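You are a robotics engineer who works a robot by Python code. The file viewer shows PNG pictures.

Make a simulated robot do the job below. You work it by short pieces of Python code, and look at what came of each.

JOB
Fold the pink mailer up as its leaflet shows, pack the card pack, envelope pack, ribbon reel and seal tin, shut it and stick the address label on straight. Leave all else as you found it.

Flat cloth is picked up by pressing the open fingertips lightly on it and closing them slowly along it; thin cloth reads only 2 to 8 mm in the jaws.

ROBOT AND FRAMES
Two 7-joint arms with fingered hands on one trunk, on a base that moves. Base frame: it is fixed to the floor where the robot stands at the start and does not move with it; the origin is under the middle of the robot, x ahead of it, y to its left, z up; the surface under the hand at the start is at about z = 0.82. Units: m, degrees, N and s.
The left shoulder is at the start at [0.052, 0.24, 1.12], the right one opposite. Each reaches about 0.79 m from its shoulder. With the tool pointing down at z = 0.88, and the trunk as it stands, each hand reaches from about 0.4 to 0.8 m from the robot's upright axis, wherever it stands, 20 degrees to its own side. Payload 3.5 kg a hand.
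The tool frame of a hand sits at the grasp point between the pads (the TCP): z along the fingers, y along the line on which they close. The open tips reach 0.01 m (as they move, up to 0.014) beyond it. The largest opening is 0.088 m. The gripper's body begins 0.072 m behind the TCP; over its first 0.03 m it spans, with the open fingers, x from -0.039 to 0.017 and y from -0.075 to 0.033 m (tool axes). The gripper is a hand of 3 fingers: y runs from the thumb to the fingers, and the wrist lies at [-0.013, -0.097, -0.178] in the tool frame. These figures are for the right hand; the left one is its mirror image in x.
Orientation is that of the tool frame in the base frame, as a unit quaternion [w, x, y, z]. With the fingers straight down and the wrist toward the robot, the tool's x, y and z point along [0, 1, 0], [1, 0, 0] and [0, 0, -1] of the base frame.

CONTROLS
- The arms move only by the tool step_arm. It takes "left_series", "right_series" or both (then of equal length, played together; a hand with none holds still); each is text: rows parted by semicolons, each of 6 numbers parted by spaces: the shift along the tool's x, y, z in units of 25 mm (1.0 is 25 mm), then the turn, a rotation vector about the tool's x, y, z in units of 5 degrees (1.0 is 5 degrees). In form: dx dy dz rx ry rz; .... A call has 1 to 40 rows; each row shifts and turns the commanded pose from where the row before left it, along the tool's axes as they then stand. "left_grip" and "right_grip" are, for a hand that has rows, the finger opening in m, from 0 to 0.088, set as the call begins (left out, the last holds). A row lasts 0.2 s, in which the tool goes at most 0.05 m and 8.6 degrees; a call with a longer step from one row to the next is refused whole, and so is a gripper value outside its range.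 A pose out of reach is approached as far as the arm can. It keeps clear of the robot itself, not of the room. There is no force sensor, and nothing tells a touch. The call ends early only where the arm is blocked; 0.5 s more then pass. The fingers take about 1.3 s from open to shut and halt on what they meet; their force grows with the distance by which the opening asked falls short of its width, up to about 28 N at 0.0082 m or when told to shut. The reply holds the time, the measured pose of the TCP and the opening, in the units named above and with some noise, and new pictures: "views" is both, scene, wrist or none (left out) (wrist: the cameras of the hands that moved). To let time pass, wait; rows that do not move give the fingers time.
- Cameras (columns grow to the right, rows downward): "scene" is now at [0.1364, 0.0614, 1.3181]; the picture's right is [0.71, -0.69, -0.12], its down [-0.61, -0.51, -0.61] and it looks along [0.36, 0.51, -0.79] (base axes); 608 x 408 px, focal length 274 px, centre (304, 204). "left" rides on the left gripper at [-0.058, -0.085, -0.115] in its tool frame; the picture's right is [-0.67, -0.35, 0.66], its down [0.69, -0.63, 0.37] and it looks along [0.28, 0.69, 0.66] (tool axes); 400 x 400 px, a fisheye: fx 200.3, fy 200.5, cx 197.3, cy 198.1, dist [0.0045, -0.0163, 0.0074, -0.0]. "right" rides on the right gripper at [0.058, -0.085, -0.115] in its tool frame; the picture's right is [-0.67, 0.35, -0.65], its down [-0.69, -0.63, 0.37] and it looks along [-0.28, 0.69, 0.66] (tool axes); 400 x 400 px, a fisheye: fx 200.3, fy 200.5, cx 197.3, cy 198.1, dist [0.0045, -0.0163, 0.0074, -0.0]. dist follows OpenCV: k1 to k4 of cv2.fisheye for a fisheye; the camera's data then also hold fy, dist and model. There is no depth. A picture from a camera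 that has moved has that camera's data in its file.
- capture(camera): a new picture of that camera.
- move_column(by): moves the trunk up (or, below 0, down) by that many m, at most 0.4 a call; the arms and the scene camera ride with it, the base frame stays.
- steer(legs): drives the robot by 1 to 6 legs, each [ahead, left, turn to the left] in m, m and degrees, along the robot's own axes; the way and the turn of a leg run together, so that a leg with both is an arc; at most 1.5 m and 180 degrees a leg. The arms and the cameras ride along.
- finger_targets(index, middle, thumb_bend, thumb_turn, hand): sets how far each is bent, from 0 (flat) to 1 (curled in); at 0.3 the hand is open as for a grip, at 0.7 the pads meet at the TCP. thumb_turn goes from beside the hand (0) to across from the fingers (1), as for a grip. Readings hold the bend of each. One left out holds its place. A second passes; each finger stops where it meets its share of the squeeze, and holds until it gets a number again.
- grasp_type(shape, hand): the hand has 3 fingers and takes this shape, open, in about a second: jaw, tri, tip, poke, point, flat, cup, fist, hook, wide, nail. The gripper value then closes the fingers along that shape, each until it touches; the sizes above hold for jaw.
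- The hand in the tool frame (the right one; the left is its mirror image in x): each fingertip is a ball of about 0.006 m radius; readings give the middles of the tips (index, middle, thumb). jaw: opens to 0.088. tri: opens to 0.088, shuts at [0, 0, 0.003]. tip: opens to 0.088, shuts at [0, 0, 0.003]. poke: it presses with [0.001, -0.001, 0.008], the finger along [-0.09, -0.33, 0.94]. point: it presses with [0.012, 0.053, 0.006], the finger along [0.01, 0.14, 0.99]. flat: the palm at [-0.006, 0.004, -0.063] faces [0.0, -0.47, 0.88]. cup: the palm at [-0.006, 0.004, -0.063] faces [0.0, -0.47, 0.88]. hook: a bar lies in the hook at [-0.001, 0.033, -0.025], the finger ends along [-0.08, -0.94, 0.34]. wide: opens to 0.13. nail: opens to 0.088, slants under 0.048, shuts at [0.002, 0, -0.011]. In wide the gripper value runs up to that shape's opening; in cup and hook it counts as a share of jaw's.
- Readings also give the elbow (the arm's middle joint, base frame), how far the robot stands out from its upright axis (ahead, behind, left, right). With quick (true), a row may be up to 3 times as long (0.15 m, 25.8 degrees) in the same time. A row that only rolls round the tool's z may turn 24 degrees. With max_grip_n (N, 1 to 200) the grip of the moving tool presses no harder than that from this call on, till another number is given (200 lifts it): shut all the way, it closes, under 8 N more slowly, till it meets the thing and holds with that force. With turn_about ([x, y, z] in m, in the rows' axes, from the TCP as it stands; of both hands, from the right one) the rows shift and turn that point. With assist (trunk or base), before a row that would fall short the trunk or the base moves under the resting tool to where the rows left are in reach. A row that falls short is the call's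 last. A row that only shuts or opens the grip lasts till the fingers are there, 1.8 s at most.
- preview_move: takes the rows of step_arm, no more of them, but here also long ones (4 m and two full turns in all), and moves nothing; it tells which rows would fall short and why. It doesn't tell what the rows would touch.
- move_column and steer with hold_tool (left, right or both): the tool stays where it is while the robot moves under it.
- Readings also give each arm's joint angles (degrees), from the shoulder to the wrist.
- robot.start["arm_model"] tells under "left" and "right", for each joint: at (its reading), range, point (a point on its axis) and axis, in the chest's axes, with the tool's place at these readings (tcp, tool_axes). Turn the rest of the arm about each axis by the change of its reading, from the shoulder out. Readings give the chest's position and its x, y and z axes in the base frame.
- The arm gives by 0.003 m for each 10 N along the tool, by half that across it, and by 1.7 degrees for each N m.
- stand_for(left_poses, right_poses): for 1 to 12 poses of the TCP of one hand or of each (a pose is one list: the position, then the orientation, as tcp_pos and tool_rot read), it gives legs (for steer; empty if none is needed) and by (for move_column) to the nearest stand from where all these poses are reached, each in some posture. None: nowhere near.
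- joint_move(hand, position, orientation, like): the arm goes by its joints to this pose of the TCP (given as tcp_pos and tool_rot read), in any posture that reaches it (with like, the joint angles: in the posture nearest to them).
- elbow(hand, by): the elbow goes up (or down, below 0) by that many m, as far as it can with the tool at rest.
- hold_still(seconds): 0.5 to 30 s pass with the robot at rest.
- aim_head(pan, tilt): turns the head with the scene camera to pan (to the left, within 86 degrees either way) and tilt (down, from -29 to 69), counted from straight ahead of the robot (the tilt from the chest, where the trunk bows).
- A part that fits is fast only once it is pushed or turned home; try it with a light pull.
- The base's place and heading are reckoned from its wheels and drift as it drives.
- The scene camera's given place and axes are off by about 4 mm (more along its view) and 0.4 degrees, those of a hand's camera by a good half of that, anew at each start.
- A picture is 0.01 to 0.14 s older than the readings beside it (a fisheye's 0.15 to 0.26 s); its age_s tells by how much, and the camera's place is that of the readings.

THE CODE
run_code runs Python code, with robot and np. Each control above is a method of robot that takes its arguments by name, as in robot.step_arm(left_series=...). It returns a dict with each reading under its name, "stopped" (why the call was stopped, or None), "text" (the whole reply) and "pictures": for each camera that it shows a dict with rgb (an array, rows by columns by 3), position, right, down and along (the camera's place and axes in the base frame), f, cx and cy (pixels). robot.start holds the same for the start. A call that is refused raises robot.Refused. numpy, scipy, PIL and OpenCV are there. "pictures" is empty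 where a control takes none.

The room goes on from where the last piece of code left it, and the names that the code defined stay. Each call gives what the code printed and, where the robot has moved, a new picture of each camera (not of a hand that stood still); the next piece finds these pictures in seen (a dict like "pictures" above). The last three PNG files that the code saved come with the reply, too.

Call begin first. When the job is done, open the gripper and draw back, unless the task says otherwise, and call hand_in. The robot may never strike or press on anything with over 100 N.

Request:
begin()

```text
The code runs in /workdir/runs/start0.
clock: 0.0
left_tcp_pos: [0.3254, 0.4296, 1.0542]
left_tool_rot: [0.0, 0.707, 0.707, 0.0]
left_width: 0.0875
left_shape: jaw
left_bend: [0.3, 0.3, 0.3, 0.97]
left_fingertips: [[-0.0046, 0.0484, 0.0022], [0.0095, 0.0497, 0.0029], [-0.0008, -0.0499, 0.0006]]
left_joint angles: [-29.1, 76.5, 68.4, 132.5, 120.7, -101.1, 56.4]
left_elbow: [-0.0077, 0.5344, 1.0983]
right_tcp_pos: [0.3411, 0.0455, 1.0623]
right_tool_rot: [0.0, 0.707, 0.707, -0.001]
right_width: 0.0874
right_shape: jaw
right_bend: [0.3, 0.3, 0.3, 0.97]
right_fingertips: [[0.0051, 0.0486, 0.0019], [-0.0089, 0.05, 0.0034], [-0.0001, -0.0502, 0.0012]]
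right_joint angles: [129.0, 34.1, -76.8, 125.3, -131.7, 112.9, -97.6]
right_elbow: [0.338, -0.2311, 1.3032]
trunk travel left (down, up): [-0.2, 0.255]
robot x, y, heading: [-0.0027, -0.0002, 0.0]
stands out: [0.418, 0.23, 0.6, 0.304]
chest position: [0.0245, 0.0019, 1.122]
chest axes: [[0.9849, -0.0003, -0.1729], [0.0, 1.0, -0.0018], [0.1729, 0.0018, 0.9849]]
head pan, tilt: [46.1, 45.3]
at 0 s; pictures: scene, right, left
```

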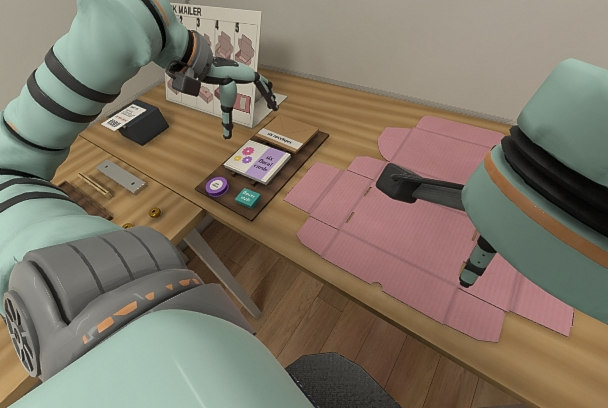

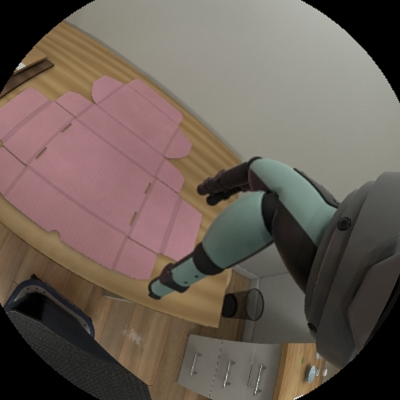

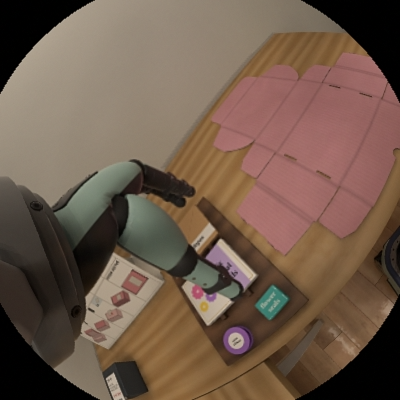

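```python
s=robot.start
print(s.keys())
for k,v in s.items():
    if k not in('pictures','text'): print(k,v)
for k,p in s['pictures'].items():
    print(k,{a:(b if a!='rgb' else b.shape) for a,b in p.items()})
print([m for m in dir(robot) if not m.startswith('_')])
from PIL import Image
Image.fromarray(s['pictures']['scene']['rgb']).resize((1824,1224),Image.LANCZOS).save('a.png')
```

```text
dict_keys(['stopped', 'text', 'clock', 'left_tcp_pos', 'left_tool_rot', 'left_width', 'left_shape', 'left_bend', 'left_fingertips', 'left_joint angles', 'left_elbow', 'right_tcp_pos', 'right_tool_rot', 'right_width', 'right_shape', 'right_bend', 'right_fingertips', 'right_joint angles', 'right_elbow', 'trunk travel left (down, up)', 'robot x, y, heading', 'stands out', 'chest position', 'chest axes', 'head pan, tilt', 'pictures', 'arm_model'])
stopped None
clock 0.0
left_tcp_pos [0.3254, 0.4296, 1.0542]
left_tool_rot [0.0, 0.707, 0.707, 0.0]
left_width 0.0875
left_shape jaw
left_bend [0.3, 0.3, 0.3, 0.97]
left_fingertips [[-0.0046, 0.0484, 0.0022], [0.0095, 0.0497, 0.0029], [-0.0008, -0.0499, 0.0006]]
left_joint angles [-29.1, 76.5, 68.4, 132.5, 120.7, -101.1, 56.4]
left_elbow [-0.0077, 0.5344, 1.0983]
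right_tcp_pos [0.3411, 0.0455, 1.0623]
right_tool_rot [0.0, 0.707, 0.707, -0.001]
right_width 0.0874
right_shape jaw
right_bend [0.3, 0.3, 0.3, 0.97]
right_fingertips [[0.0051, 0.0486, 0.0019], [-0.0089, 0.05, 0.0034], [-0.0001, -0.0502, 0.0012]]
right_joint angles [129.0, 34.1, -76.8, 125.3, -131.7, 112.9, -97.6]
right_elbow [0.338, -0.2311, 1.3032]
trunk travel left (down, up) [-0.2, 0.255]
robot x, y, heading [-0.0027, -0.0002, 0.0]
stands out [0.418, 0.23, 0.6, 0.304]
chest position [0.0245, 0.0019, 1.122]
chest axes [[0.9849, -0.0003, -0.1729], [0.0, 1.0, -0.0018], [0.1729, 0.0018, 0.9849]]
head pan, tilt [46.1, 45.3]
arm_model {'left': {'at': [-29.08, 76.52, 68.36, 132.48, 120.7, -101.13, 56.41], 'range': [[-66.0, 170.0], [-23.0, 147.0], [-147.0, 147.0], [2.0, 144.0], [-164.0, 164.0], [-164.0, 164.0], [-172.0, 172.0]], 'point': [[0.0374, 0.171, 0.0012], [0.0277, 0.2377, 0.0037], [0.0053, 0.3238, -0.0117], [-0.0264, 0.5335, -0.0292], [0.0453, 0.5208, 0.0332], [0.1796, 0.4384, 0.1471], [0.2198, 0.4385, 0.1096]], 'axis': [[0.0009, -0.9548, -0.2972], [0.8748, 0.1447, -0.4623], [0.2479, -0.9537, 0.1705], [0.6597, 0.0373, -0.7506], [-0.6907, 0.4239, -0.5859], [-0.8578, -0.4782, -0.1886], [-0.7319, -0.0019, 0.6815]], 'slides': [False, False, False, False, False, False, False], 'tcp': [0.306, 0.4262, -0.0111], 'tool_axes': [[0.0003, 1.0, 0.0031], [0.9847, -0.0009, 0.1744], [0.1744, 0.003, -0.9847]]}, 'right': {'at': [128.98, 34.07, -76.83, 125.26, -131.71, 112.89, -97.57], 'range': [[-66.0, 170.0], [-23.0, 147.0], [-147.0, 147.0], [2.0, 144.0], [-164.0, 164.0], [-164.0, 164.0], [-172.0, 172.0]], 'point': [[0.0375, -0.175, 0.0006], [0.053, -0.2329, 0.0315], [0.1201, -0.2419, 0.0913], [0.2788, -0.2344, 0.2328], [0.264, -0.1406, 0.2195], [0.1928, 0.0286, 0.1556], [0.233, 0.0288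, 0.1181]], 'axis': [[-0.0003, -0.9559, 0.2938], [0.6306, -0.2282, -0.7418], [0.7426, -0.1006, 0.6622], [-0.6654, 0.0015, 0.7465], [-0.3666, 0.8704, -0.3286], [-0.2203, 0.1162, -0.9685], [0.731, 0.0025, -0.6824]], 'slides': [False, False, False, False, False, False, False], 'tcp': [0.319, 0.0419, -0.0028], 'tool_axes': [[-0.0011, 1.0, 0.0025], [0.9849, 0.0006, 0.1731], [0.1731, 0.0027, -0.9849]]}}
scene {'position': array([0.1364, 0.0614, 1.3181]), 'right': array([ 0.7097, -0.6937, -0.1233]), 'down': array([-0.607 , -0.5131, -0.6069]), 'along': array([ 0.3577,  0.5056, -0.7851]), 'f': 274.5, 'cx': 304.0, 'cy': 204.0, 'age_s': 0.027, 'rgb': (408, 608, 3)}
right {'position': array([0.2546, 0.1031, 1.1768]), 'right': array([ 0.3516, -0.6695,  0.6544]), 'down': array([-0.6296, -0.6863, -0.3638]), 'along': array([ 0.6928, -0.2841, -0.6629]), 'f': 200.3, 'cx': 197.3, 'cy': 198.1, 'fy': 200.5, 'dist': array([ 0.0045, -0.0163,  0.0074, -0.    ]), 'model': 'fisheye', 'age_s': 0.245, 'rgb': (400, 400, 3)}
left {'position': array([0.2413, 0.37  , 1.1683]), 'right': array([-0.3485, -0.6704, -0.655 ]), 'down': array([-0.6282,  0.6858, -0.3675]), 'along': array([ 0.6956,  0.2834, -0.6602]), 'f': 200.3, 'cx': 197.3, 'cy': 198.1, 'fy': 200.5, 'dist': array([ 0.0045, -0.0163,  0.0074, -0.    ]), 'model': 'fisheye', 'age_s': 0.187, 'rgb': (400, 400, 3)}
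['Refused', 'start']
at 0 s; pictures: a.png
```

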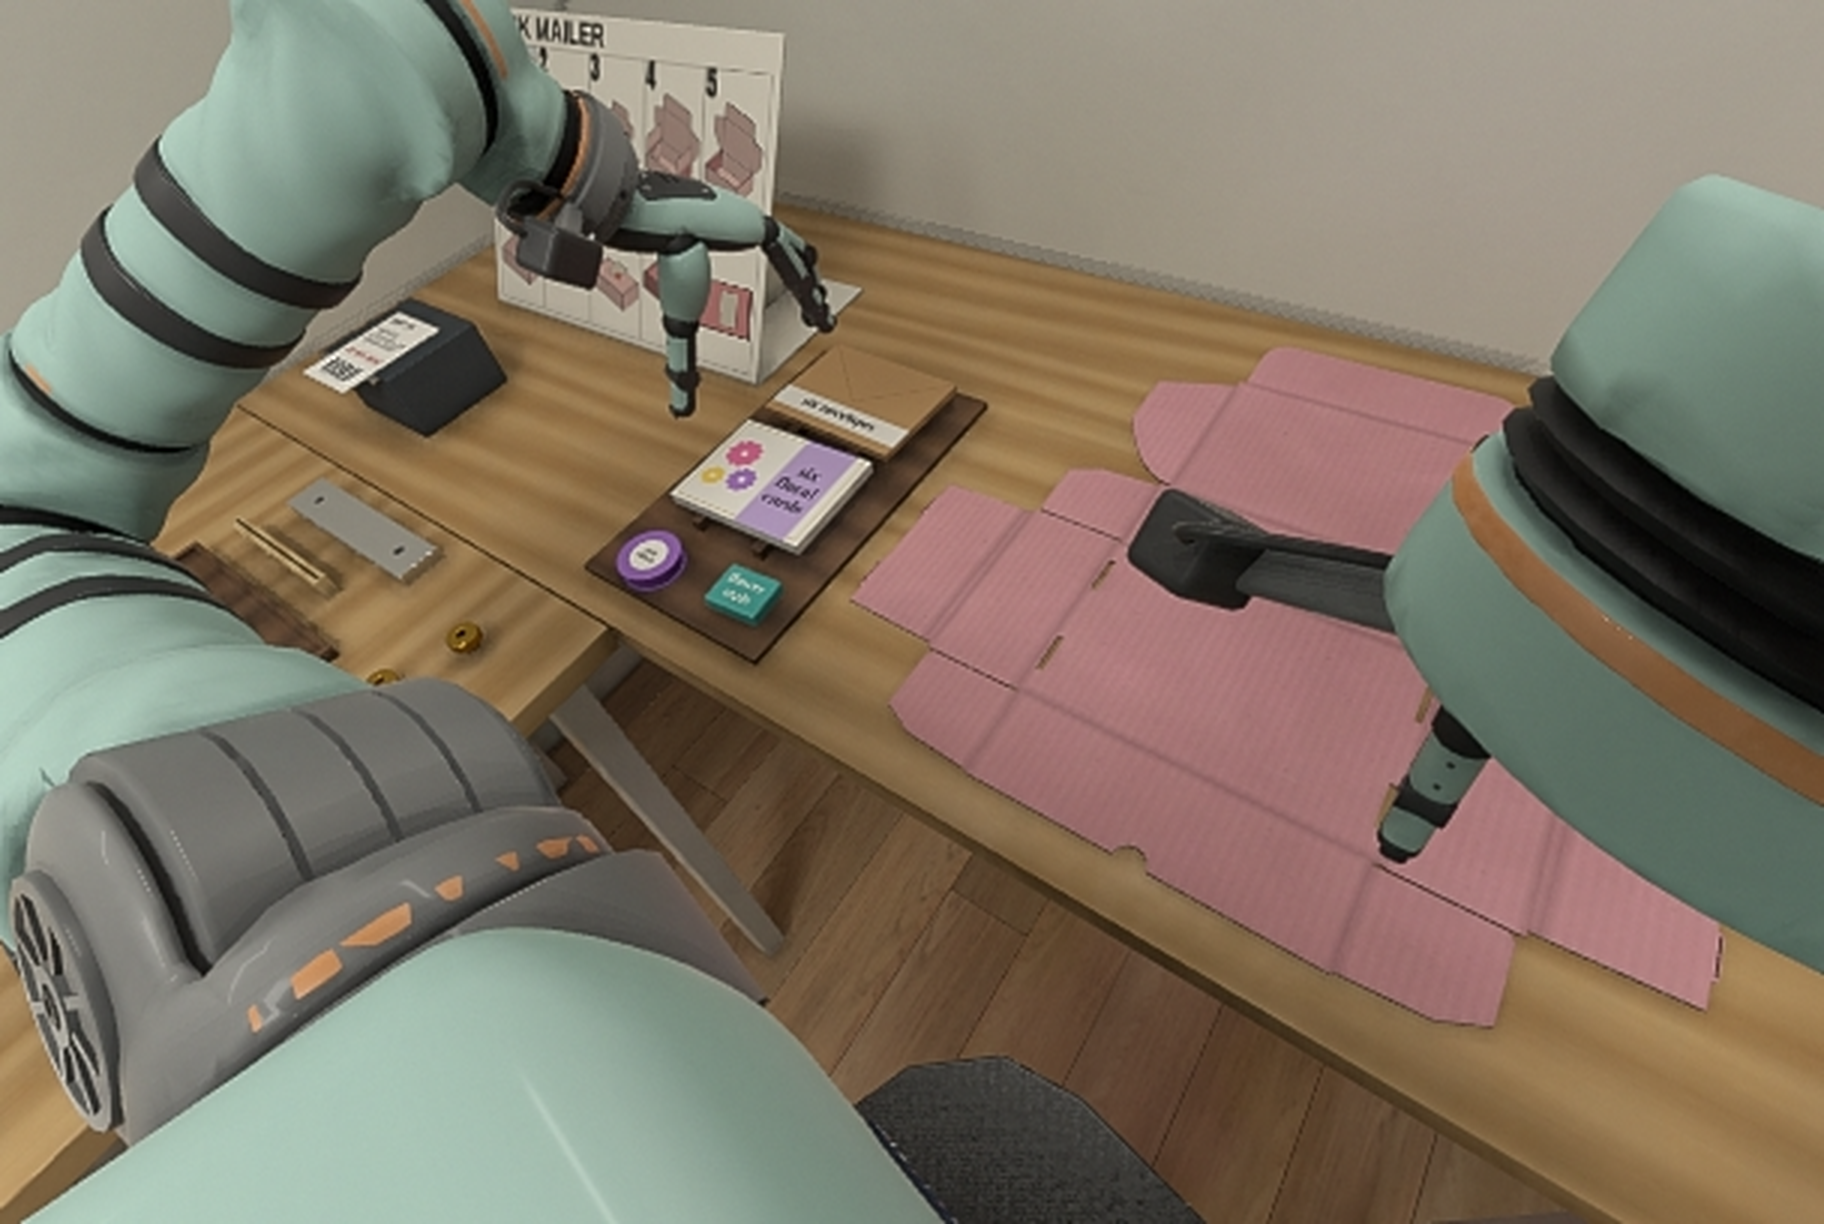

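```python
lib = r'''
import numpy as np, cv2, time
from PIL import Image, ImageDraw
from scipy.spatial.transform import Rotation as Rot, Slerp
np.set_printoptions(precision=4,suppress=True,linewidth=160)
A=lambda *a: np.array(a,float) if len(a)>1 else np.array(a[0],float)
def unit(v):
    v=np.array(v,float); return v/np.linalg.norm(v)
def q2R(q): return Rot.from_quat([q[1],q[2],q[3],q[0]]).as_matrix()
def R2q(R):
    q=Rot.from_matrix(R).as_quat(); return [float(q[3]),float(q[0]),float(q[1]),float(q[2])]
def rotv(ax,deg): return Rot.from_rotvec(unit(ax)*np.radians(deg)).as_matrix()
Rx=lambda d: rotv([1,0,0],d)
Ry=lambda d: rotv([0,1,0],d)
Rz=lambda d: rotv([0,0,1],d)
RD=np.array([[0,1,0],[1,0,0],[0,0,-1.]])
def frame(z,y):
    z=unit(z); y=np.array(y,float); y=unit(y-z*(y@z)); return np.column_stack([np.cross(y,z),y,z])
def ray(p,u,v):
    x=(u-p['cx'])/p['f']; y=(v-p['cy'])/p.get('fy',p['f'])
    if p.get('model')=='fisheye':
        td=np.hypot(x,y); k=p['dist']; t=td
        for i in range(20):
            t=td/(1+k[0]*t**2+k[1]*t**4+k[2]*t**6+k[3]*t**8)
        s=np.sin(t)/max(td,1e-9); d=np.array([x*s,y*s,np.cos(t)])
    else: d=unit([x,y,1])
    return unit(d[0]*np.array(p['right'])+d[1]*np.array(p['down'])+d[2]*np.array(p['along']))
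def onz(p,u,v,z=0.82):
    d=ray(p,u,v); o=np.array(p['position']); return o+d*(z-o[2])/d[2]
def onplane(p,u,v,p0,n):
    d=ray(p,u,v); o=np.array(p['position']); n=np.array(n,float); return o+d*((np.array(p0)-o)@n)/(d@n)
def proj(p,P):
    P=np.array(P,float); d=P-np.array(p['position'])
    x=d@np.array(p['right']); y=d@np.array(p['down']); z=d@np.array(p['along'])
    if p.get('model')=='fisheye':
        r=np.hypot(x,y); t=np.arctan2(r,z); k=p['dist']; td=t*(1+k[0]*t**2+k[1]*t**4+k[2]*t**6+k[3]*t**8)
        return np.stack([p['cx']+p['f']*td*x/np.maximum(r,1e-9),p['cy']+p['fy']*td*y/np.maximum(r,1e-9)],-1)
    return np.stack([p['cx']+p['f']*x/z,p['cy']+p['f']*y/z],-1)
def tri(obs):
    M=np.zeros((3,3));b=np.zeros(3);L=[]
    for p,u,v in obs:
        d=ray(p,u,v);o=np.array(p['position']);Q=np.eye(3)-np.outer(d,d);M+=Q;b+=Q@o;L.append((Q,o))
    X=np.linalg.solve(M,b); return X,[float(np.linalg.norm(Q@(X-o))) for Q,o in L]
def crop(p,name,box=None,sc=3,grid=0,pts=None,lines=None):
    im=p['rgb']; H,W=im.shape[:2]
    if box is None: box=(0,0,W,H)
    x0,y0,x1,y1=box
    I=Image.fromarray(im).crop(box).resize((int((x1-x0)*sc),int((y1-y0)*sc)),Image.BICUBIC)
    D=ImageDraw.Draw(I); T=lambda u,v:((u+.5-x0)*sc,(v+.5-y0)*sc)
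    if grid:
        for u in range((x0//grid+1)*grid,x1,grid):
            X=T(u,0)[0]; D.line([X,0,X,10],fill=(255,255,0)); D.text((X+2,10),str(u),fill=(255,255,0))
            for v in range((y0//grid+1)*grid,y1,grid):
                X,Y=T(u,v); D.ellipse([X-1,Y-1,X+1,Y+1],fill=(255,255,0))
        for v in range((y0//grid+1)*grid,y1,grid):
            Y=T(0,v)[1]; D.line([0,Y,10,Y],fill=(255,255,0)); D.text((12,Y-4),str(v),fill=(255,255,0))
    for P in (pts if pts is not None else []):
        X,Y=T(*proj(p,P)); D.ellipse([X-3,Y-3,X+3,Y+3],outline=(0,255,0))
    for Ln in (lines or []):
        for a,b in zip(Ln[:-1],Ln[1:]):
            D.line([T(*proj(p,np.array(a)*(1-t)+np.array(b)*t)) for t in np.linspace(0,1,9)],fill=(0,255,255))
    if name: I.save(name)
    return I
def warp(p,P):
    uv=proj(p,P.reshape(-1,3)).reshape(P.shape[:2]+(2,)).astype(np.float32)
    o=cv2.remap(p['rgb'],uv[...,0],uv[...,1],cv2.INTER_CUBIC)
    if p.get('model')!='fisheye': o[((P-np.array(p['position']))@np.array(p['along']))<0]=0
    return o
def topview(p,name,xr,yr,z=0.82,res=0.001,grid=0.05,lines=None):
    xs=np.arange(xr[1],xr[0],-res); ys=np.arange(yr[1],yr[0],-res)
    P=np.stack(list(np.meshgrid(xs,ys,indexing='ij'))+[np.full((len(xs),len(ys)),z)],-1)
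    I=Image.fromarray(warp(p,P)); D=ImageDraw.Draw(I)
    T=lambda x,y:((yr[1]-y)/res,(xr[1]-x)/res)
    if grid:
        for x in np.arange(np.ceil(xr[0]/grid)*grid,xr[1],grid):
            D.text((2,T(x,0)[1]-4),'%.2f'%x,fill=(255,255,0))
            for y in np.arange(np.ceil(yr[0]/grid)*grid,yr[1],grid):
                X,Y=T(x,y); D.line([X-3,Y,X+3,Y],fill=(0,0,255)); D.line([X,Y-3,X,Y+3],fill=(0,0,255))
        for y in np.arange(np.ceil(yr[0]/grid)*grid,yr[1],grid): D.text((T(0,y)[0]-10,2),'%.2f'%y,fill=(255,255,0))
    for Ln in (lines or []): D.line([T(a[0],a[1]) for a in Ln],fill=(0,255,255))
    if name: I.save(name)
    return I
def look(p,name,at,fov=50,size=(1000,800),up=(0,0,1),pts=None):
    o=np.array(p['position']); a=unit(np.array(at)-o); r=unit(np.cross(a,up)); d=np.cross(a,r)
    f=size[0]/2/np.tan(np.radians(fov/2)); U,V=np.meshgrid(np.arange(size[0])-size[0]/2,np.arange(size[1])-size[1]/2)
    P=o+a+U[...,None]/f*r+V[...,None]/f*d
    rgb=warp(p,P); q=dict(rgb=rgb,position=o,right=r,down=d,along=a,f=f,cx=size[0]/2,cy=size[1]/2)
    if name: crop(q,name,sc=1,pts=pts)
    return q
'''
open('lib.py','w').write(lib); exec(lib)
p=robot.start['pictures']['scene']
for n,(u,v) in dict(lf_l=(498,298),lf_r=(757,382),prn=(428,435),tray1=(755,660),tray2=(585,568),tray3=(987,405),tcorner=(612,632),tedge=(1400,1130)).items():
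    print(n,onz(p,u/3,v/3))
topview(p,'a.png',(0.1,0.95),(-0.35,1.0))
```

```text
lf_l [0.3718 1.1251 0.82  ]
lf_r [0.4674 0.7168 0.82  ]
prn [0.1972 0.9372 0.82  ]
tray1 [0.2533 0.4414 0.82  ]
tray2 [0.2131 0.6337 0.82  ]
tray3 [0.5812 0.5035 0.82  ]
tcorner [0.1921 0.5535 0.82  ]
tedge [ 0.2957 -0.0303  0.82  ]
at 0 s; pictures: a.png
```

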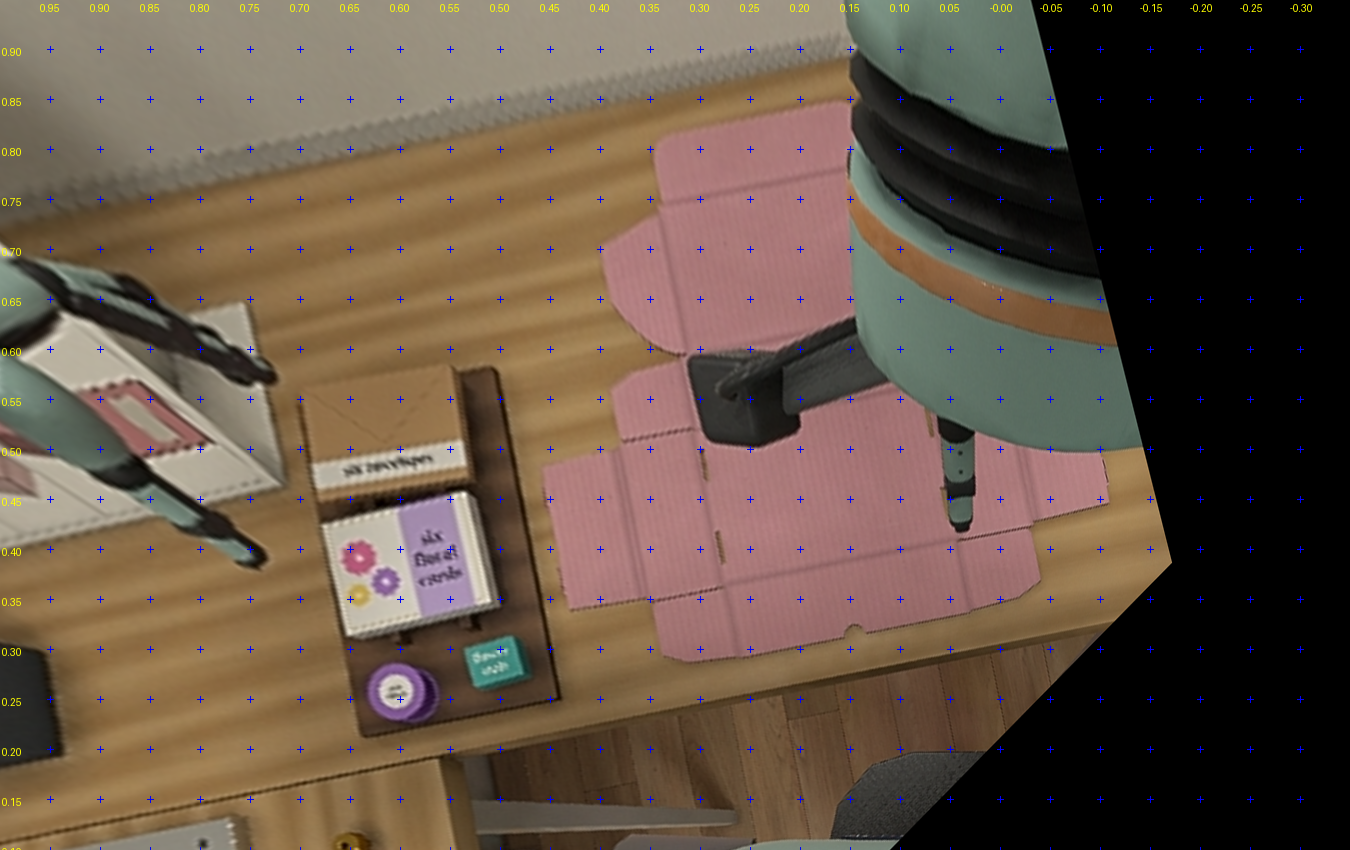

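```python
ims=[]
PIC={}
for pan,tilt in [(80,40),(0,50),(-50,45),(60,25)]:
    r=robot.aim_head(pan=pan,tilt=tilt); ims.append(r['pictures']['scene']['rgb']); PIC[(pan,tilt)]=r['pictures']['scene']
    print(r['pictures']['scene']['position'],r['clock'])
Image.fromarray(np.vstack([np.hstack(ims[:2]),np.hstack(ims[2:])])).resize((1824,1224),Image.BICUBIC).save('a.png')
print(r['text'])
```

```text
[0.0966 0.0871 1.333 ] 1.4
[0.156  0.0024 1.3082] 3.3
[ 0.1326 -0.0607  1.3195] 4.9
[0.1318 0.0832 1.3506] 7.2
clock: 7.2
left_tcp_pos: [0.3251, 0.4292, 1.0544]
left_tool_rot: [0.0, 0.707, 0.707, -0.001]
left_width: 0.0875
left_shape: jaw
left_bend: [0.3, 0.3, 0.3, 0.97]
left_fingertips: [[-0.0046, 0.0484, 0.0022], [0.0095, 0.0497, 0.0029], [-0.0008, -0.0499, 0.0006]]
left_joint angles: [-29.1, 76.6, 68.4, 132.5, 120.8, -101.2, 56.5]
left_elbow: [-0.0077, 0.5344, 1.0983]
right_tcp_pos: [0.3413, 0.0454, 1.0625]
right_tool_rot: [-0.001, 0.707, 0.707, -0.002]
right_width: 0.0874
right_shape: jaw
right_bend: [0.3, 0.3, 0.3, 0.97]
right_fingertips: [[0.0051, 0.0486, 0.0019], [-0.0089, 0.05, 0.0034], [-0.0001, -0.0502, 0.0012]]
right_joint angles: [129.0, 34.1, -76.8, 125.2, -131.6, 112.9, -97.7]
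right_elbow: [0.338, -0.2311, 1.3032]
trunk travel left (down, up): [-0.2, 0.255]
robot x, y, heading: [-0.0027, -0.0002, 0.0]
stands out: [0.418, 0.23, 0.6, 0.304]
chest position: [0.0245, 0.0019, 1.122]
chest axes: [[0.9849, -0.0003, -0.1729], [0.0, 1.0, -0.0018], [0.1729, 0.0018, 0.9849]]
head pan, tilt: [60.0, 25.1]
at 7 s; pictures: scene, a.png
```

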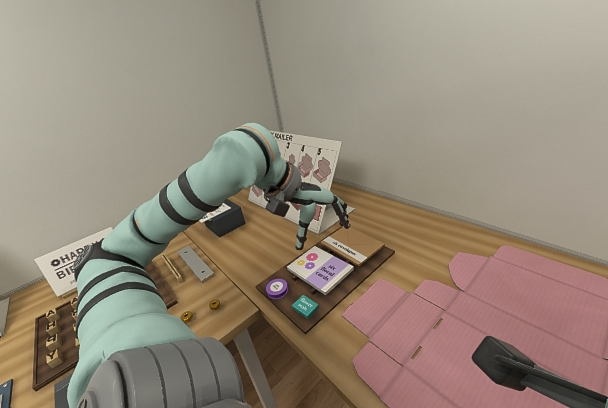

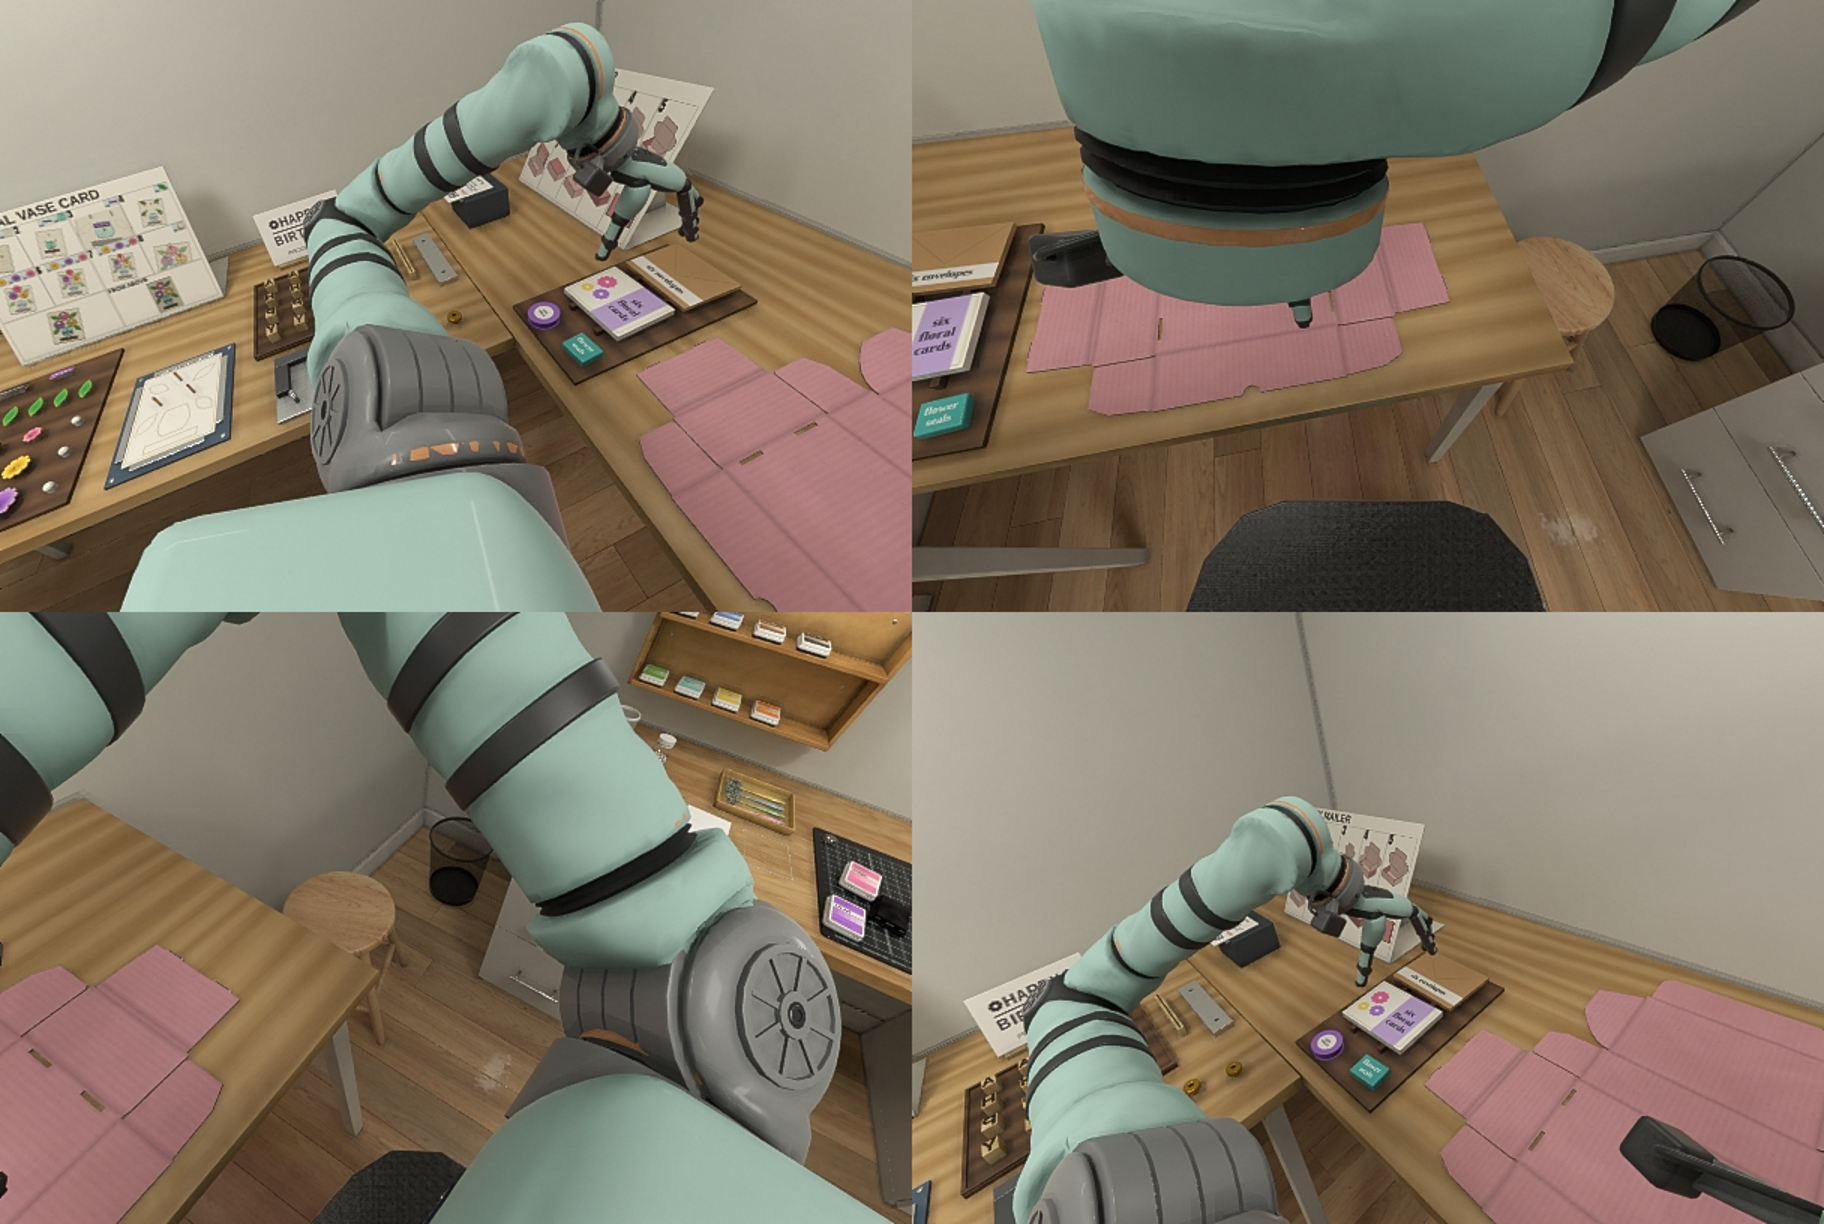

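```python
lib2 = r'''
ST={'r':robot.start}
CMD={}
def meas(h,r=None):
    r=r or ST['r']; return np.array(r[h+'_tcp_pos']),q2R(r[h+'_tool_rot'])
def sync(h=None):
    for k in ([h] if h else ['left','right']): CMD[k]=meas(k)
def upd(r):
    if 'left_tcp_pos' in r: ST['r']=r
    if r.get('stopped'): print('STOPPED:',r['stopped'])
    return r
def ang(R1,R2): return np.degrees(Rot.from_matrix(R1.T@R2).magnitude())
def interp(a,b,t):
    rv=Rot.from_matrix(a[1].T@b[1]).as_rotvec()
    return (a[0]*(1-t)+b[0]*t, a[1]@Rot.from_rotvec(rv*t).as_matrix())
def nsteps(a,b,v,w): return max(1,int(np.ceil(max(np.linalg.norm(a[0]-b[0])/v,ang(a[1],b[1])/w)-1e-6)))
def rows(start,poses):
    out=[];c=start
    for p in poses:
        d=c[1].T@(p[0]-c[0])/0.025; r=np.degrees(Rot.from_matrix(c[1].T@p[1]).as_rotvec())/5
        out.append(' '.join('%.5f'%x for x in list(d)+list(r))); c=p
    return '; '.join(out)
def fix(c,w):
    p,R=w
    return (c[0].copy() if p is None else np.array(p,float), c[1].copy() if R is None else R)
def status(hs=('left','right')):
    r=ST['r']
    for h in hs:
        p,R=meas(h); c=CMD[h]
        print(h[0],'p',p,'err_mm',np.round((p-c[0])*1000,1),'dang %.1f'%ang(R,c[1]),'w',r[h+'_width'],'j',r[h+'_joint angles'],'t',r['clock'])
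def go(left=None,right=None,v=0.03,w=7,lg=None,rg=None,views='none',quiet=False,hold=0,**kw):
    """left/right: (p,R) or list of them (same count for both)"""
    W={}
    for h,x in (('left',left),('right',right)):
        if x is None: continue
        W[h]=x if isinstance(x,list) else [x]
    n=max(len(x) for x in W.values())
    P={h:[] for h in W}; cur={h:CMD[h] for h in W}
    for i in range(n):
        tg={h:(fix(cur[h],W[h][i]) if i<len(W[h]) else cur[h]) for h in W}
        k=max(nsteps(cur[h],tg[h],v,w) for h in W)
        for h in W:
            P[h]+=[interp(cur[h],tg[h],(j+1)/k) for j in range(k)]; cur[h]=tg[h]
    for h in W: P[h]+=[cur[h]]*hold
    N=len(P[list(W)[0]])
    for s in range(0,N,40):
        a=dict(kw)
        for h in W: a[h+'_series']=rows(CMD[h],P[h][s:s+40])
        if s==0:
            if lg is not None: a['left_grip']=lg
            if rg is not None: a['right_grip']=rg
        if s+40>=N and views!='none': a['views']=views
        r=upd(robot.step_arm(**a))
        for h in W: CMD[h]=P[h][s:s+40][-1]
        if r.get('stopped'):
            status(list(W)); print([l for l in r['text'].split('\n') if not l.startswith(('left_','right_','chest','stands','head','robot x','trunk'))])
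            for h in W: sync(h)
            ST['fail']=True
            return r
    ST['fail']=False
    if not quiet: status(list(W))
    return r
def prev(h,wps,start=None):
    c=CMD[h]; ps=[]
    for x in (wps if isinstance(wps,list) else [wps]): c=fix(c,x); ps.append(c)
    r=robot.preview_move(**{h+'_series':rows(CMD[h],ps)}); print(r['text']); return r
def jm(h,p,R,like=None):
    a=dict(hand=h,position=[float(x) for x in p],orientation=R2q(R))
    if like is not None: a['like']=[float(x) for x in like]
    r=upd(robot.joint_move(**a)); CMD[h]=(np.array(p,float),R)
    if r.get('stopped'): sync(h)
    status([h]); return r
def cap(c):
    r=robot.capture(camera=c); upd(r); return r['pictures'][c]
def capn(c,n=3):
    ps=[cap(c) for i in range(n)]; p=dict(ps[-1]); p['rgb']=np.mean([q['rgb'] for q in ps],0).round().astype(np.uint8)
    p['position']=np.mean([q['position'] for q in ps],0)
    return p
def head(pan,tilt):
    r=upd(robot.aim_head(pan=pan,tilt=tilt)); return r['pictures']['scene']
AM=robot.start['arm_model']
def fk(h,q,r=None,full=False):
    r=r or ST['r']; m=AM[h]; R=np.eye(3); t=np.zeros(3); pts=[]; axs=[]
    for i in range(7):
        p0=np.array(m['point'][i]); ax=unit(m['axis'][i])
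        pts.append(R@p0+t); axs.append(R@ax)
        Ri=Rot.from_rotvec(ax*np.radians(q[i]-m['at'][i])).as_matrix()
        t=t+R@(p0-Ri@p0); R=R@Ri
    C=np.array(r['chest axes']).T; c=np.array(r['chest position'])
    p=C@(R@np.array(m['tcp'])+t)+c; RR=C@R@np.array(m['tool_axes']).T
    if full: return p,RR,np.array([C@x+c for x in pts]),np.array([C@x for x in axs])
    return p,RR
'''
open('lib2.py','w').write(lib2); exec(lib2)
upd(r); sync()
CMD['left']=(CMD['left'][0],RD.copy()); CMD['right']=(CMD['right'][0],RD.copy())
print(fk('right',r['right_joint angles'],full=True))
prev('right',(A(0.36,-0.25,1.06),RD))
```

```text
(array([0.3382, 0.0436, 1.0643]), array([[-0.0008,  1.    , -0.001 ],
       [ 1.    ,  0.0008, -0.0001],
       [-0.0001, -0.001 , -1.    ]]), array([[ 0.0615, -0.1731,  1.1164],
       [ 0.0821, -0.231 ,  1.1443],
       [ 0.1585, -0.2399,  1.1916],
       [ 0.3393, -0.2323,  1.3036],
       [ 0.3225, -0.1385,  1.293 ],
       [ 0.2415,  0.0308,  1.2423],
       [ 0.2745,  0.0308,  1.1984]]), array([[ 0.0505, -0.9553,  0.2911],
       [ 0.4931, -0.2297, -0.8391],
       [ 0.8456, -0.1001,  0.5243],
       [-0.5267,  0.0025,  0.85  ],
       [-0.4169,  0.8707, -0.2609],
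       [-0.3853,  0.1155, -0.9155],
       [ 0.601 ,  0.0004, -0.7992]]))
right hand would fall short: row 1 (row 1: joint 4 at its end (1 is at the shoulder); short by 0.167 m and 0.0 degrees; another posture of the arm reaches the last pose; with assist the robot looks for a place from which the rows are in reach)
right fingertips at the last pose, as now bent (base frame): [[0.407, -0.246, 1.059], [0.408, -0.26, 1.058], [0.308, -0.251, 1.06]]
at 7 s; pictures: scene
```

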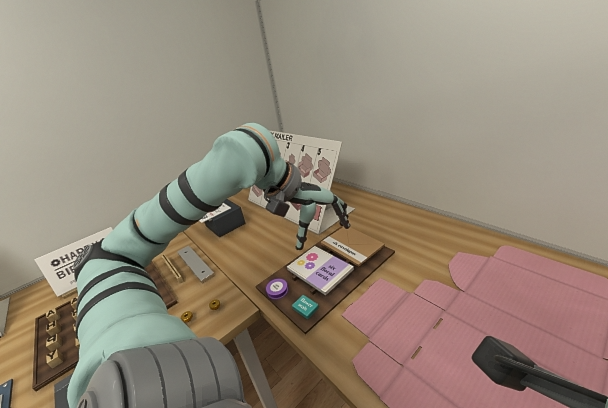

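```python
p=robot.start['pictures']['scene']
a=np.radians(10.5); U=A(np.cos(a),np.sin(a),0); V=A(-np.sin(a),np.cos(a),0)
br=onz(p,757/3,382/3); tr=onplane(p,784/3,35/3,br,V); print(br,tr)
n=unit(np.cross(tr-br,V)); print(n)
tl=onplane(p,512/3,10/3,br,n); print(tl, onplane(p,498/3,298/3,br,n))
pl=robot.start['pictures']['left']
crop(pl,'a.png',(60,230,200,400),sc=6,grid=10,pts=[br,tr])
CAM={'left':(A(-0.058,-0.085,-0.115),np.column_stack([[-0.67,-0.35,0.66],[0.69,-0.63,0.37],[0.28,0.69,0.66]])),
     'right':(A(0.058,-0.085,-0.115),np.column_stack([[-0.67,0.35,-0.65],[-0.69,-0.63,0.37],[-0.28,0.69,0.66]]))}
```

```text
[0.4674 0.7168 0.82  ] [0.6075 0.7428 1.0795]
[-0.8619 -0.1597  0.4813]
[0.5338 1.121  1.0731] [0.3784 1.1549 0.806 ]
at 7 s; pictures: a.png
```

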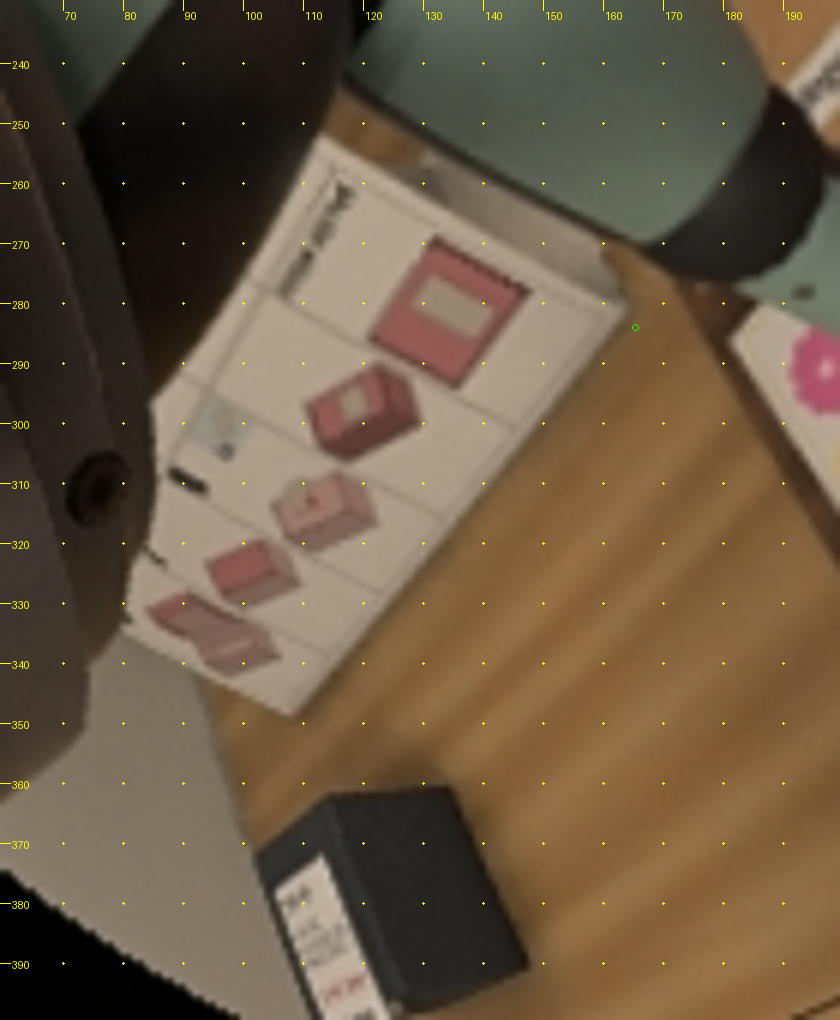

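```python
lib3=r'''
from scipy.optimize import least_squares
def ik(h,p,R,q0=None,r=None,reg=0.0002,margin=4):
    m=AM[h]; lo=np.array(m['range'])[:,0]+margin; hi=np.array(m['range'])[:,1]-margin
    q0=np.clip(np.array(ST['r'][h+'_joint angles'] if q0 is None else q0,float),lo+.01,hi-.01)
    def f(q):
        pp,RR=fk(h,q,r); 
        U_,S_,V_=np.linalg.svd(RR); RR=U_@V_
        return np.r_[(pp-p),0.2*Rot.from_matrix(R.T@RR).as_rotvec(),reg*np.radians(q-q0)]
    s=least_squares(f,q0,bounds=(lo,hi),x_scale=50,max_nfev=60)
    return s.x,float(np.linalg.norm(s.fun[:6]))
'''
open('lib3.py','w').write(lib3); exec(lib3)
Rl=frame([0.2,0.55,-0.8],[0.3,0.75,0.55]); pl=A(0.28,0.86,1.02)
print(ik('left',pl,Rl))
prev('left',[(A(0.34,0.55,1.06),Rz(30)@RD),(pl,Rl)])
for q0 in ([29,-76+100,68,100,0,0,0],[-29,76,-68,132,-120,101,-56],None):
    print(ik('right',A(0.42,-0.28,1.04),Rz(-10)@RD,q0))
prev('right',[(A(0.48,-0.05,1.05),RD),(A(0.48,-0.30,1.03),RD)])
```

```text
(array([-18.988 ,  63.7215,  54.6351,  83.3394,  34.711 , -58.8781,  59.3013]), 1.2759039730377328e-06)
every row is in reach
left fingertips at the last pose, as now bent (base frame): [[0.299, 0.896, 1.049], [0.287, 0.902, 1.049], [0.265, 0.823, 0.992]]
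(array([  54.5155,   88.6972,  -20.0238,  137.9999,  109.4018, -111.6447,  108.4982]), 1.14777812609109e-05)
(array([  62.1683,   94.191 ,  -30.2458,  138.4915, -137.5227,  103.2518, -138.3798]), 8.031863120214066e-07)
(array([ 131.5368,  101.0111, -109.4688,  139.9998, -130.0572,   83.0231, -125.5764]), 5.918768490132073e-06)
every row is in reach
right fingertips at the last pose, as now bent (base frame): [[0.527, -0.296, 1.029], [0.528, -0.31, 1.028], [0.428, -0.301, 1.03]]
at 7 s; pictures: scene
```

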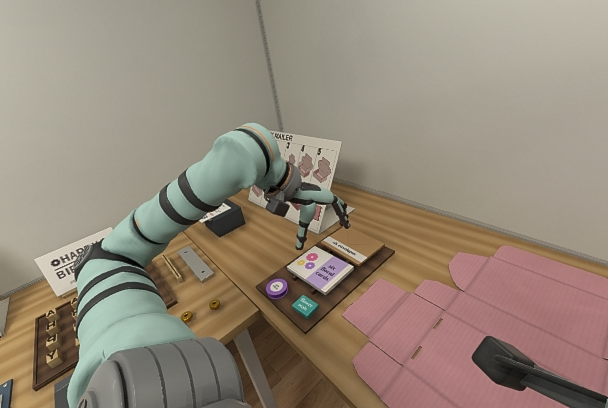

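```python
r=go(left=[(A(0.34,0.55,1.06),Rz(30)@RD),(pl,Rl)],right=[(A(0.48,-0.05,1.05),RD),(A(0.48,-0.30,1.03),RD)])
L1=capn('left'); 
q=look(L1,'a.png',(0.49,0.92,0.95),fov=85,size=(1500,1200))
```

```text
l p [0.2788 0.8594 1.0219] err_mm [-1.2 -0.6  1.9] dang 0.5 w 0.0878 j [-15.0, 61.5, 58.0, 84.4, 35.9, -61.7, 53.2] t 11.7
r p [ 0.4769 -0.3005  1.0312] err_mm [-3.1 -0.5  1.2] dang 0.1 w 0.0875 j [104.0, 99.7, -83.8, 126.9, -122.8, 73.5, -143.5] t 11.7
at 12 s; pictures: scene, right, left, a.png
```

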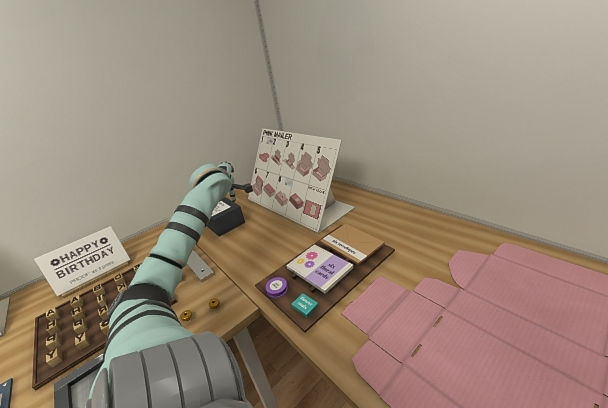

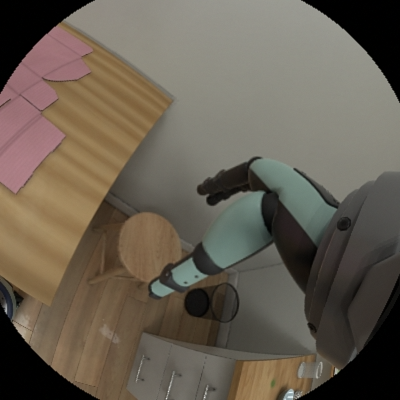

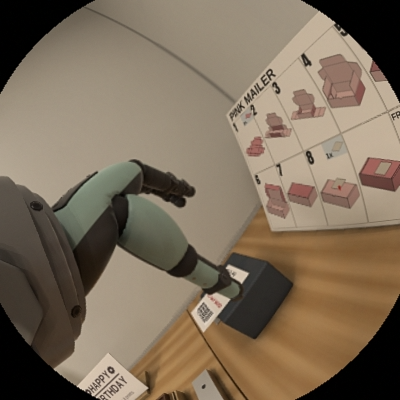

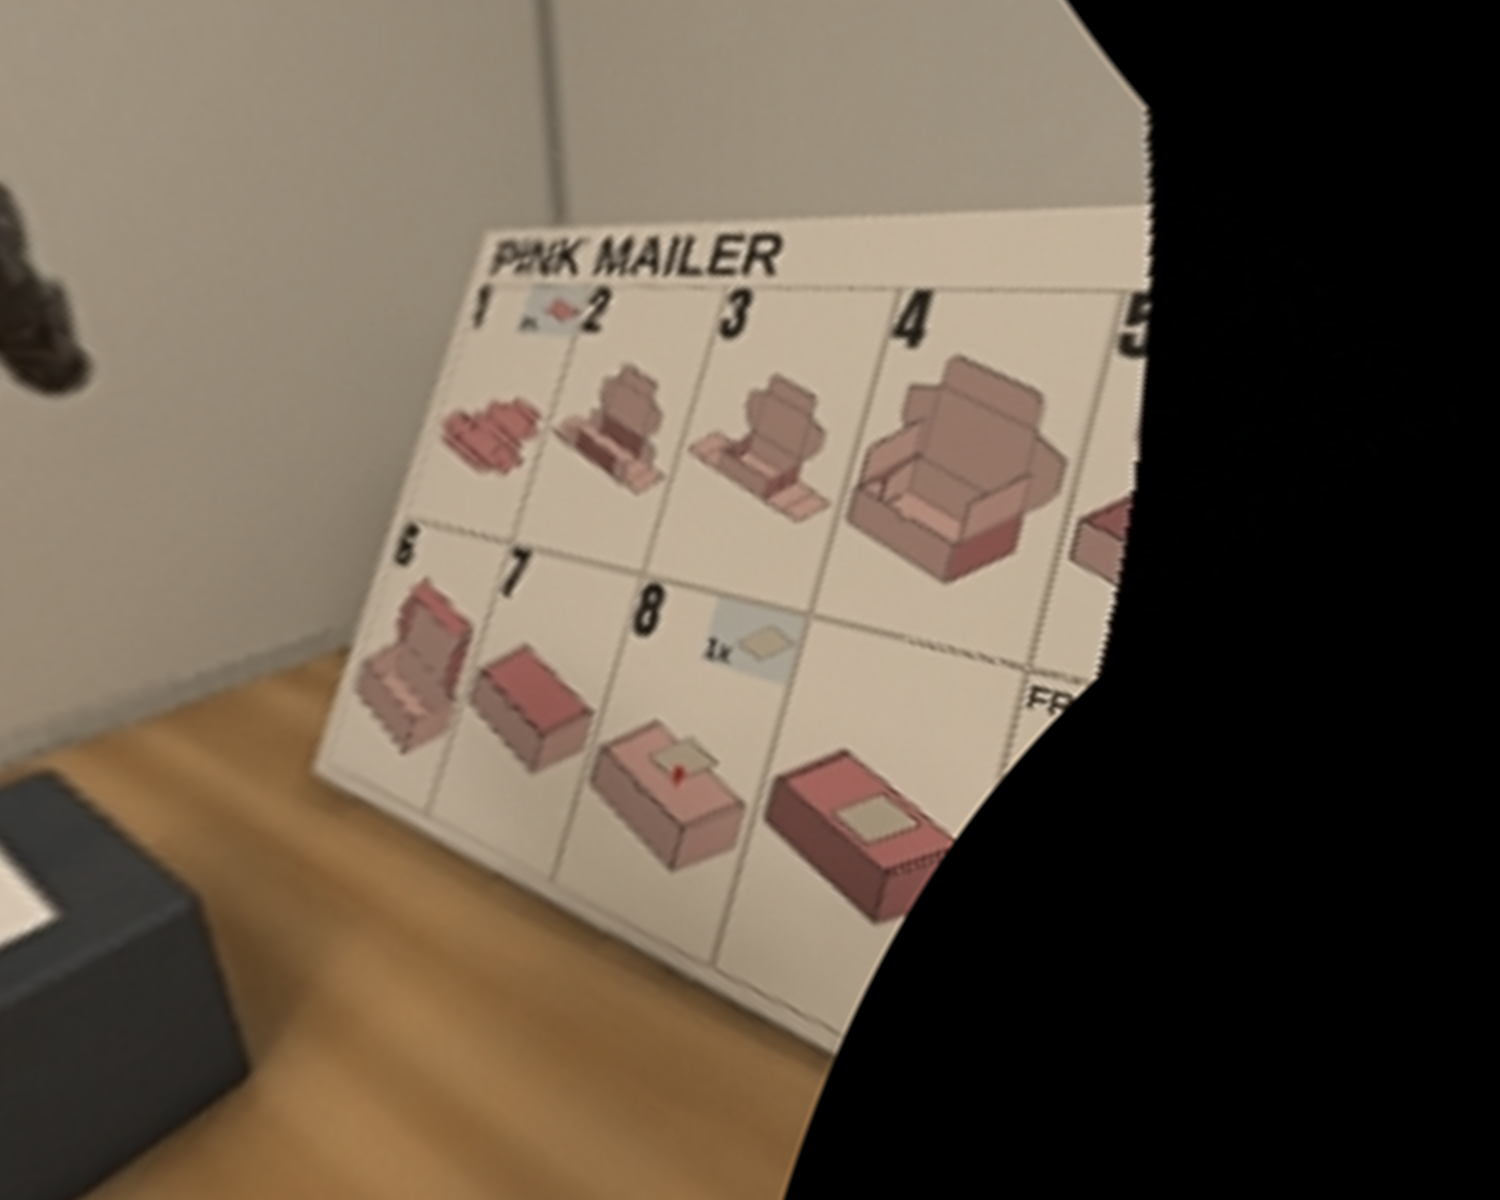

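```python
S1=cap('scene')
c0=A(L1['position']); 
R2=Rz(-28)@Rl; p2=c0-R2@CAM['left'][0]+A(-0.02,0,0.0)
print(p2)
go(left=(p2,R2)); L2=capn('left')
q=look(L2,'a.png',(0.5,0.85,0.95),fov=85,size=(1500,1200))
R3=Rz(-12)@Rl; p3=A(0.29,0.86,1.06)-R3@CAM['left'][0]
print(p3); prev('left',(p3,R3))
```

```text
[0.33   0.8434 1.0217]
l p [0.3289 0.8437 1.0232] err_mm [-1.1  0.3  1.5] dang 0.2 w 0.0878 j [-25.4, 69.8, 53.4, 72.3, 77.9, -34.0, 9.3] t 13.0
[0.3157 1.0063 1.0183]
left hand would fall short: row 1 (row 1: the arm is stretched; short by 0.054 m and 5.0 degrees; no clear posture reaches the last pose from here; it does with the base 0.0 m ahead and 0.1 to the left; with assist the robot looks for a place from which the rows are in reach)
left fingertips at the last pose, as now bent (base frame): [[0.342, 1.037, 1.047], [0.331, 1.046, 1.047], [0.293, 0.973, 0.99]]
at 13 s; pictures: scene, left, a.png
```

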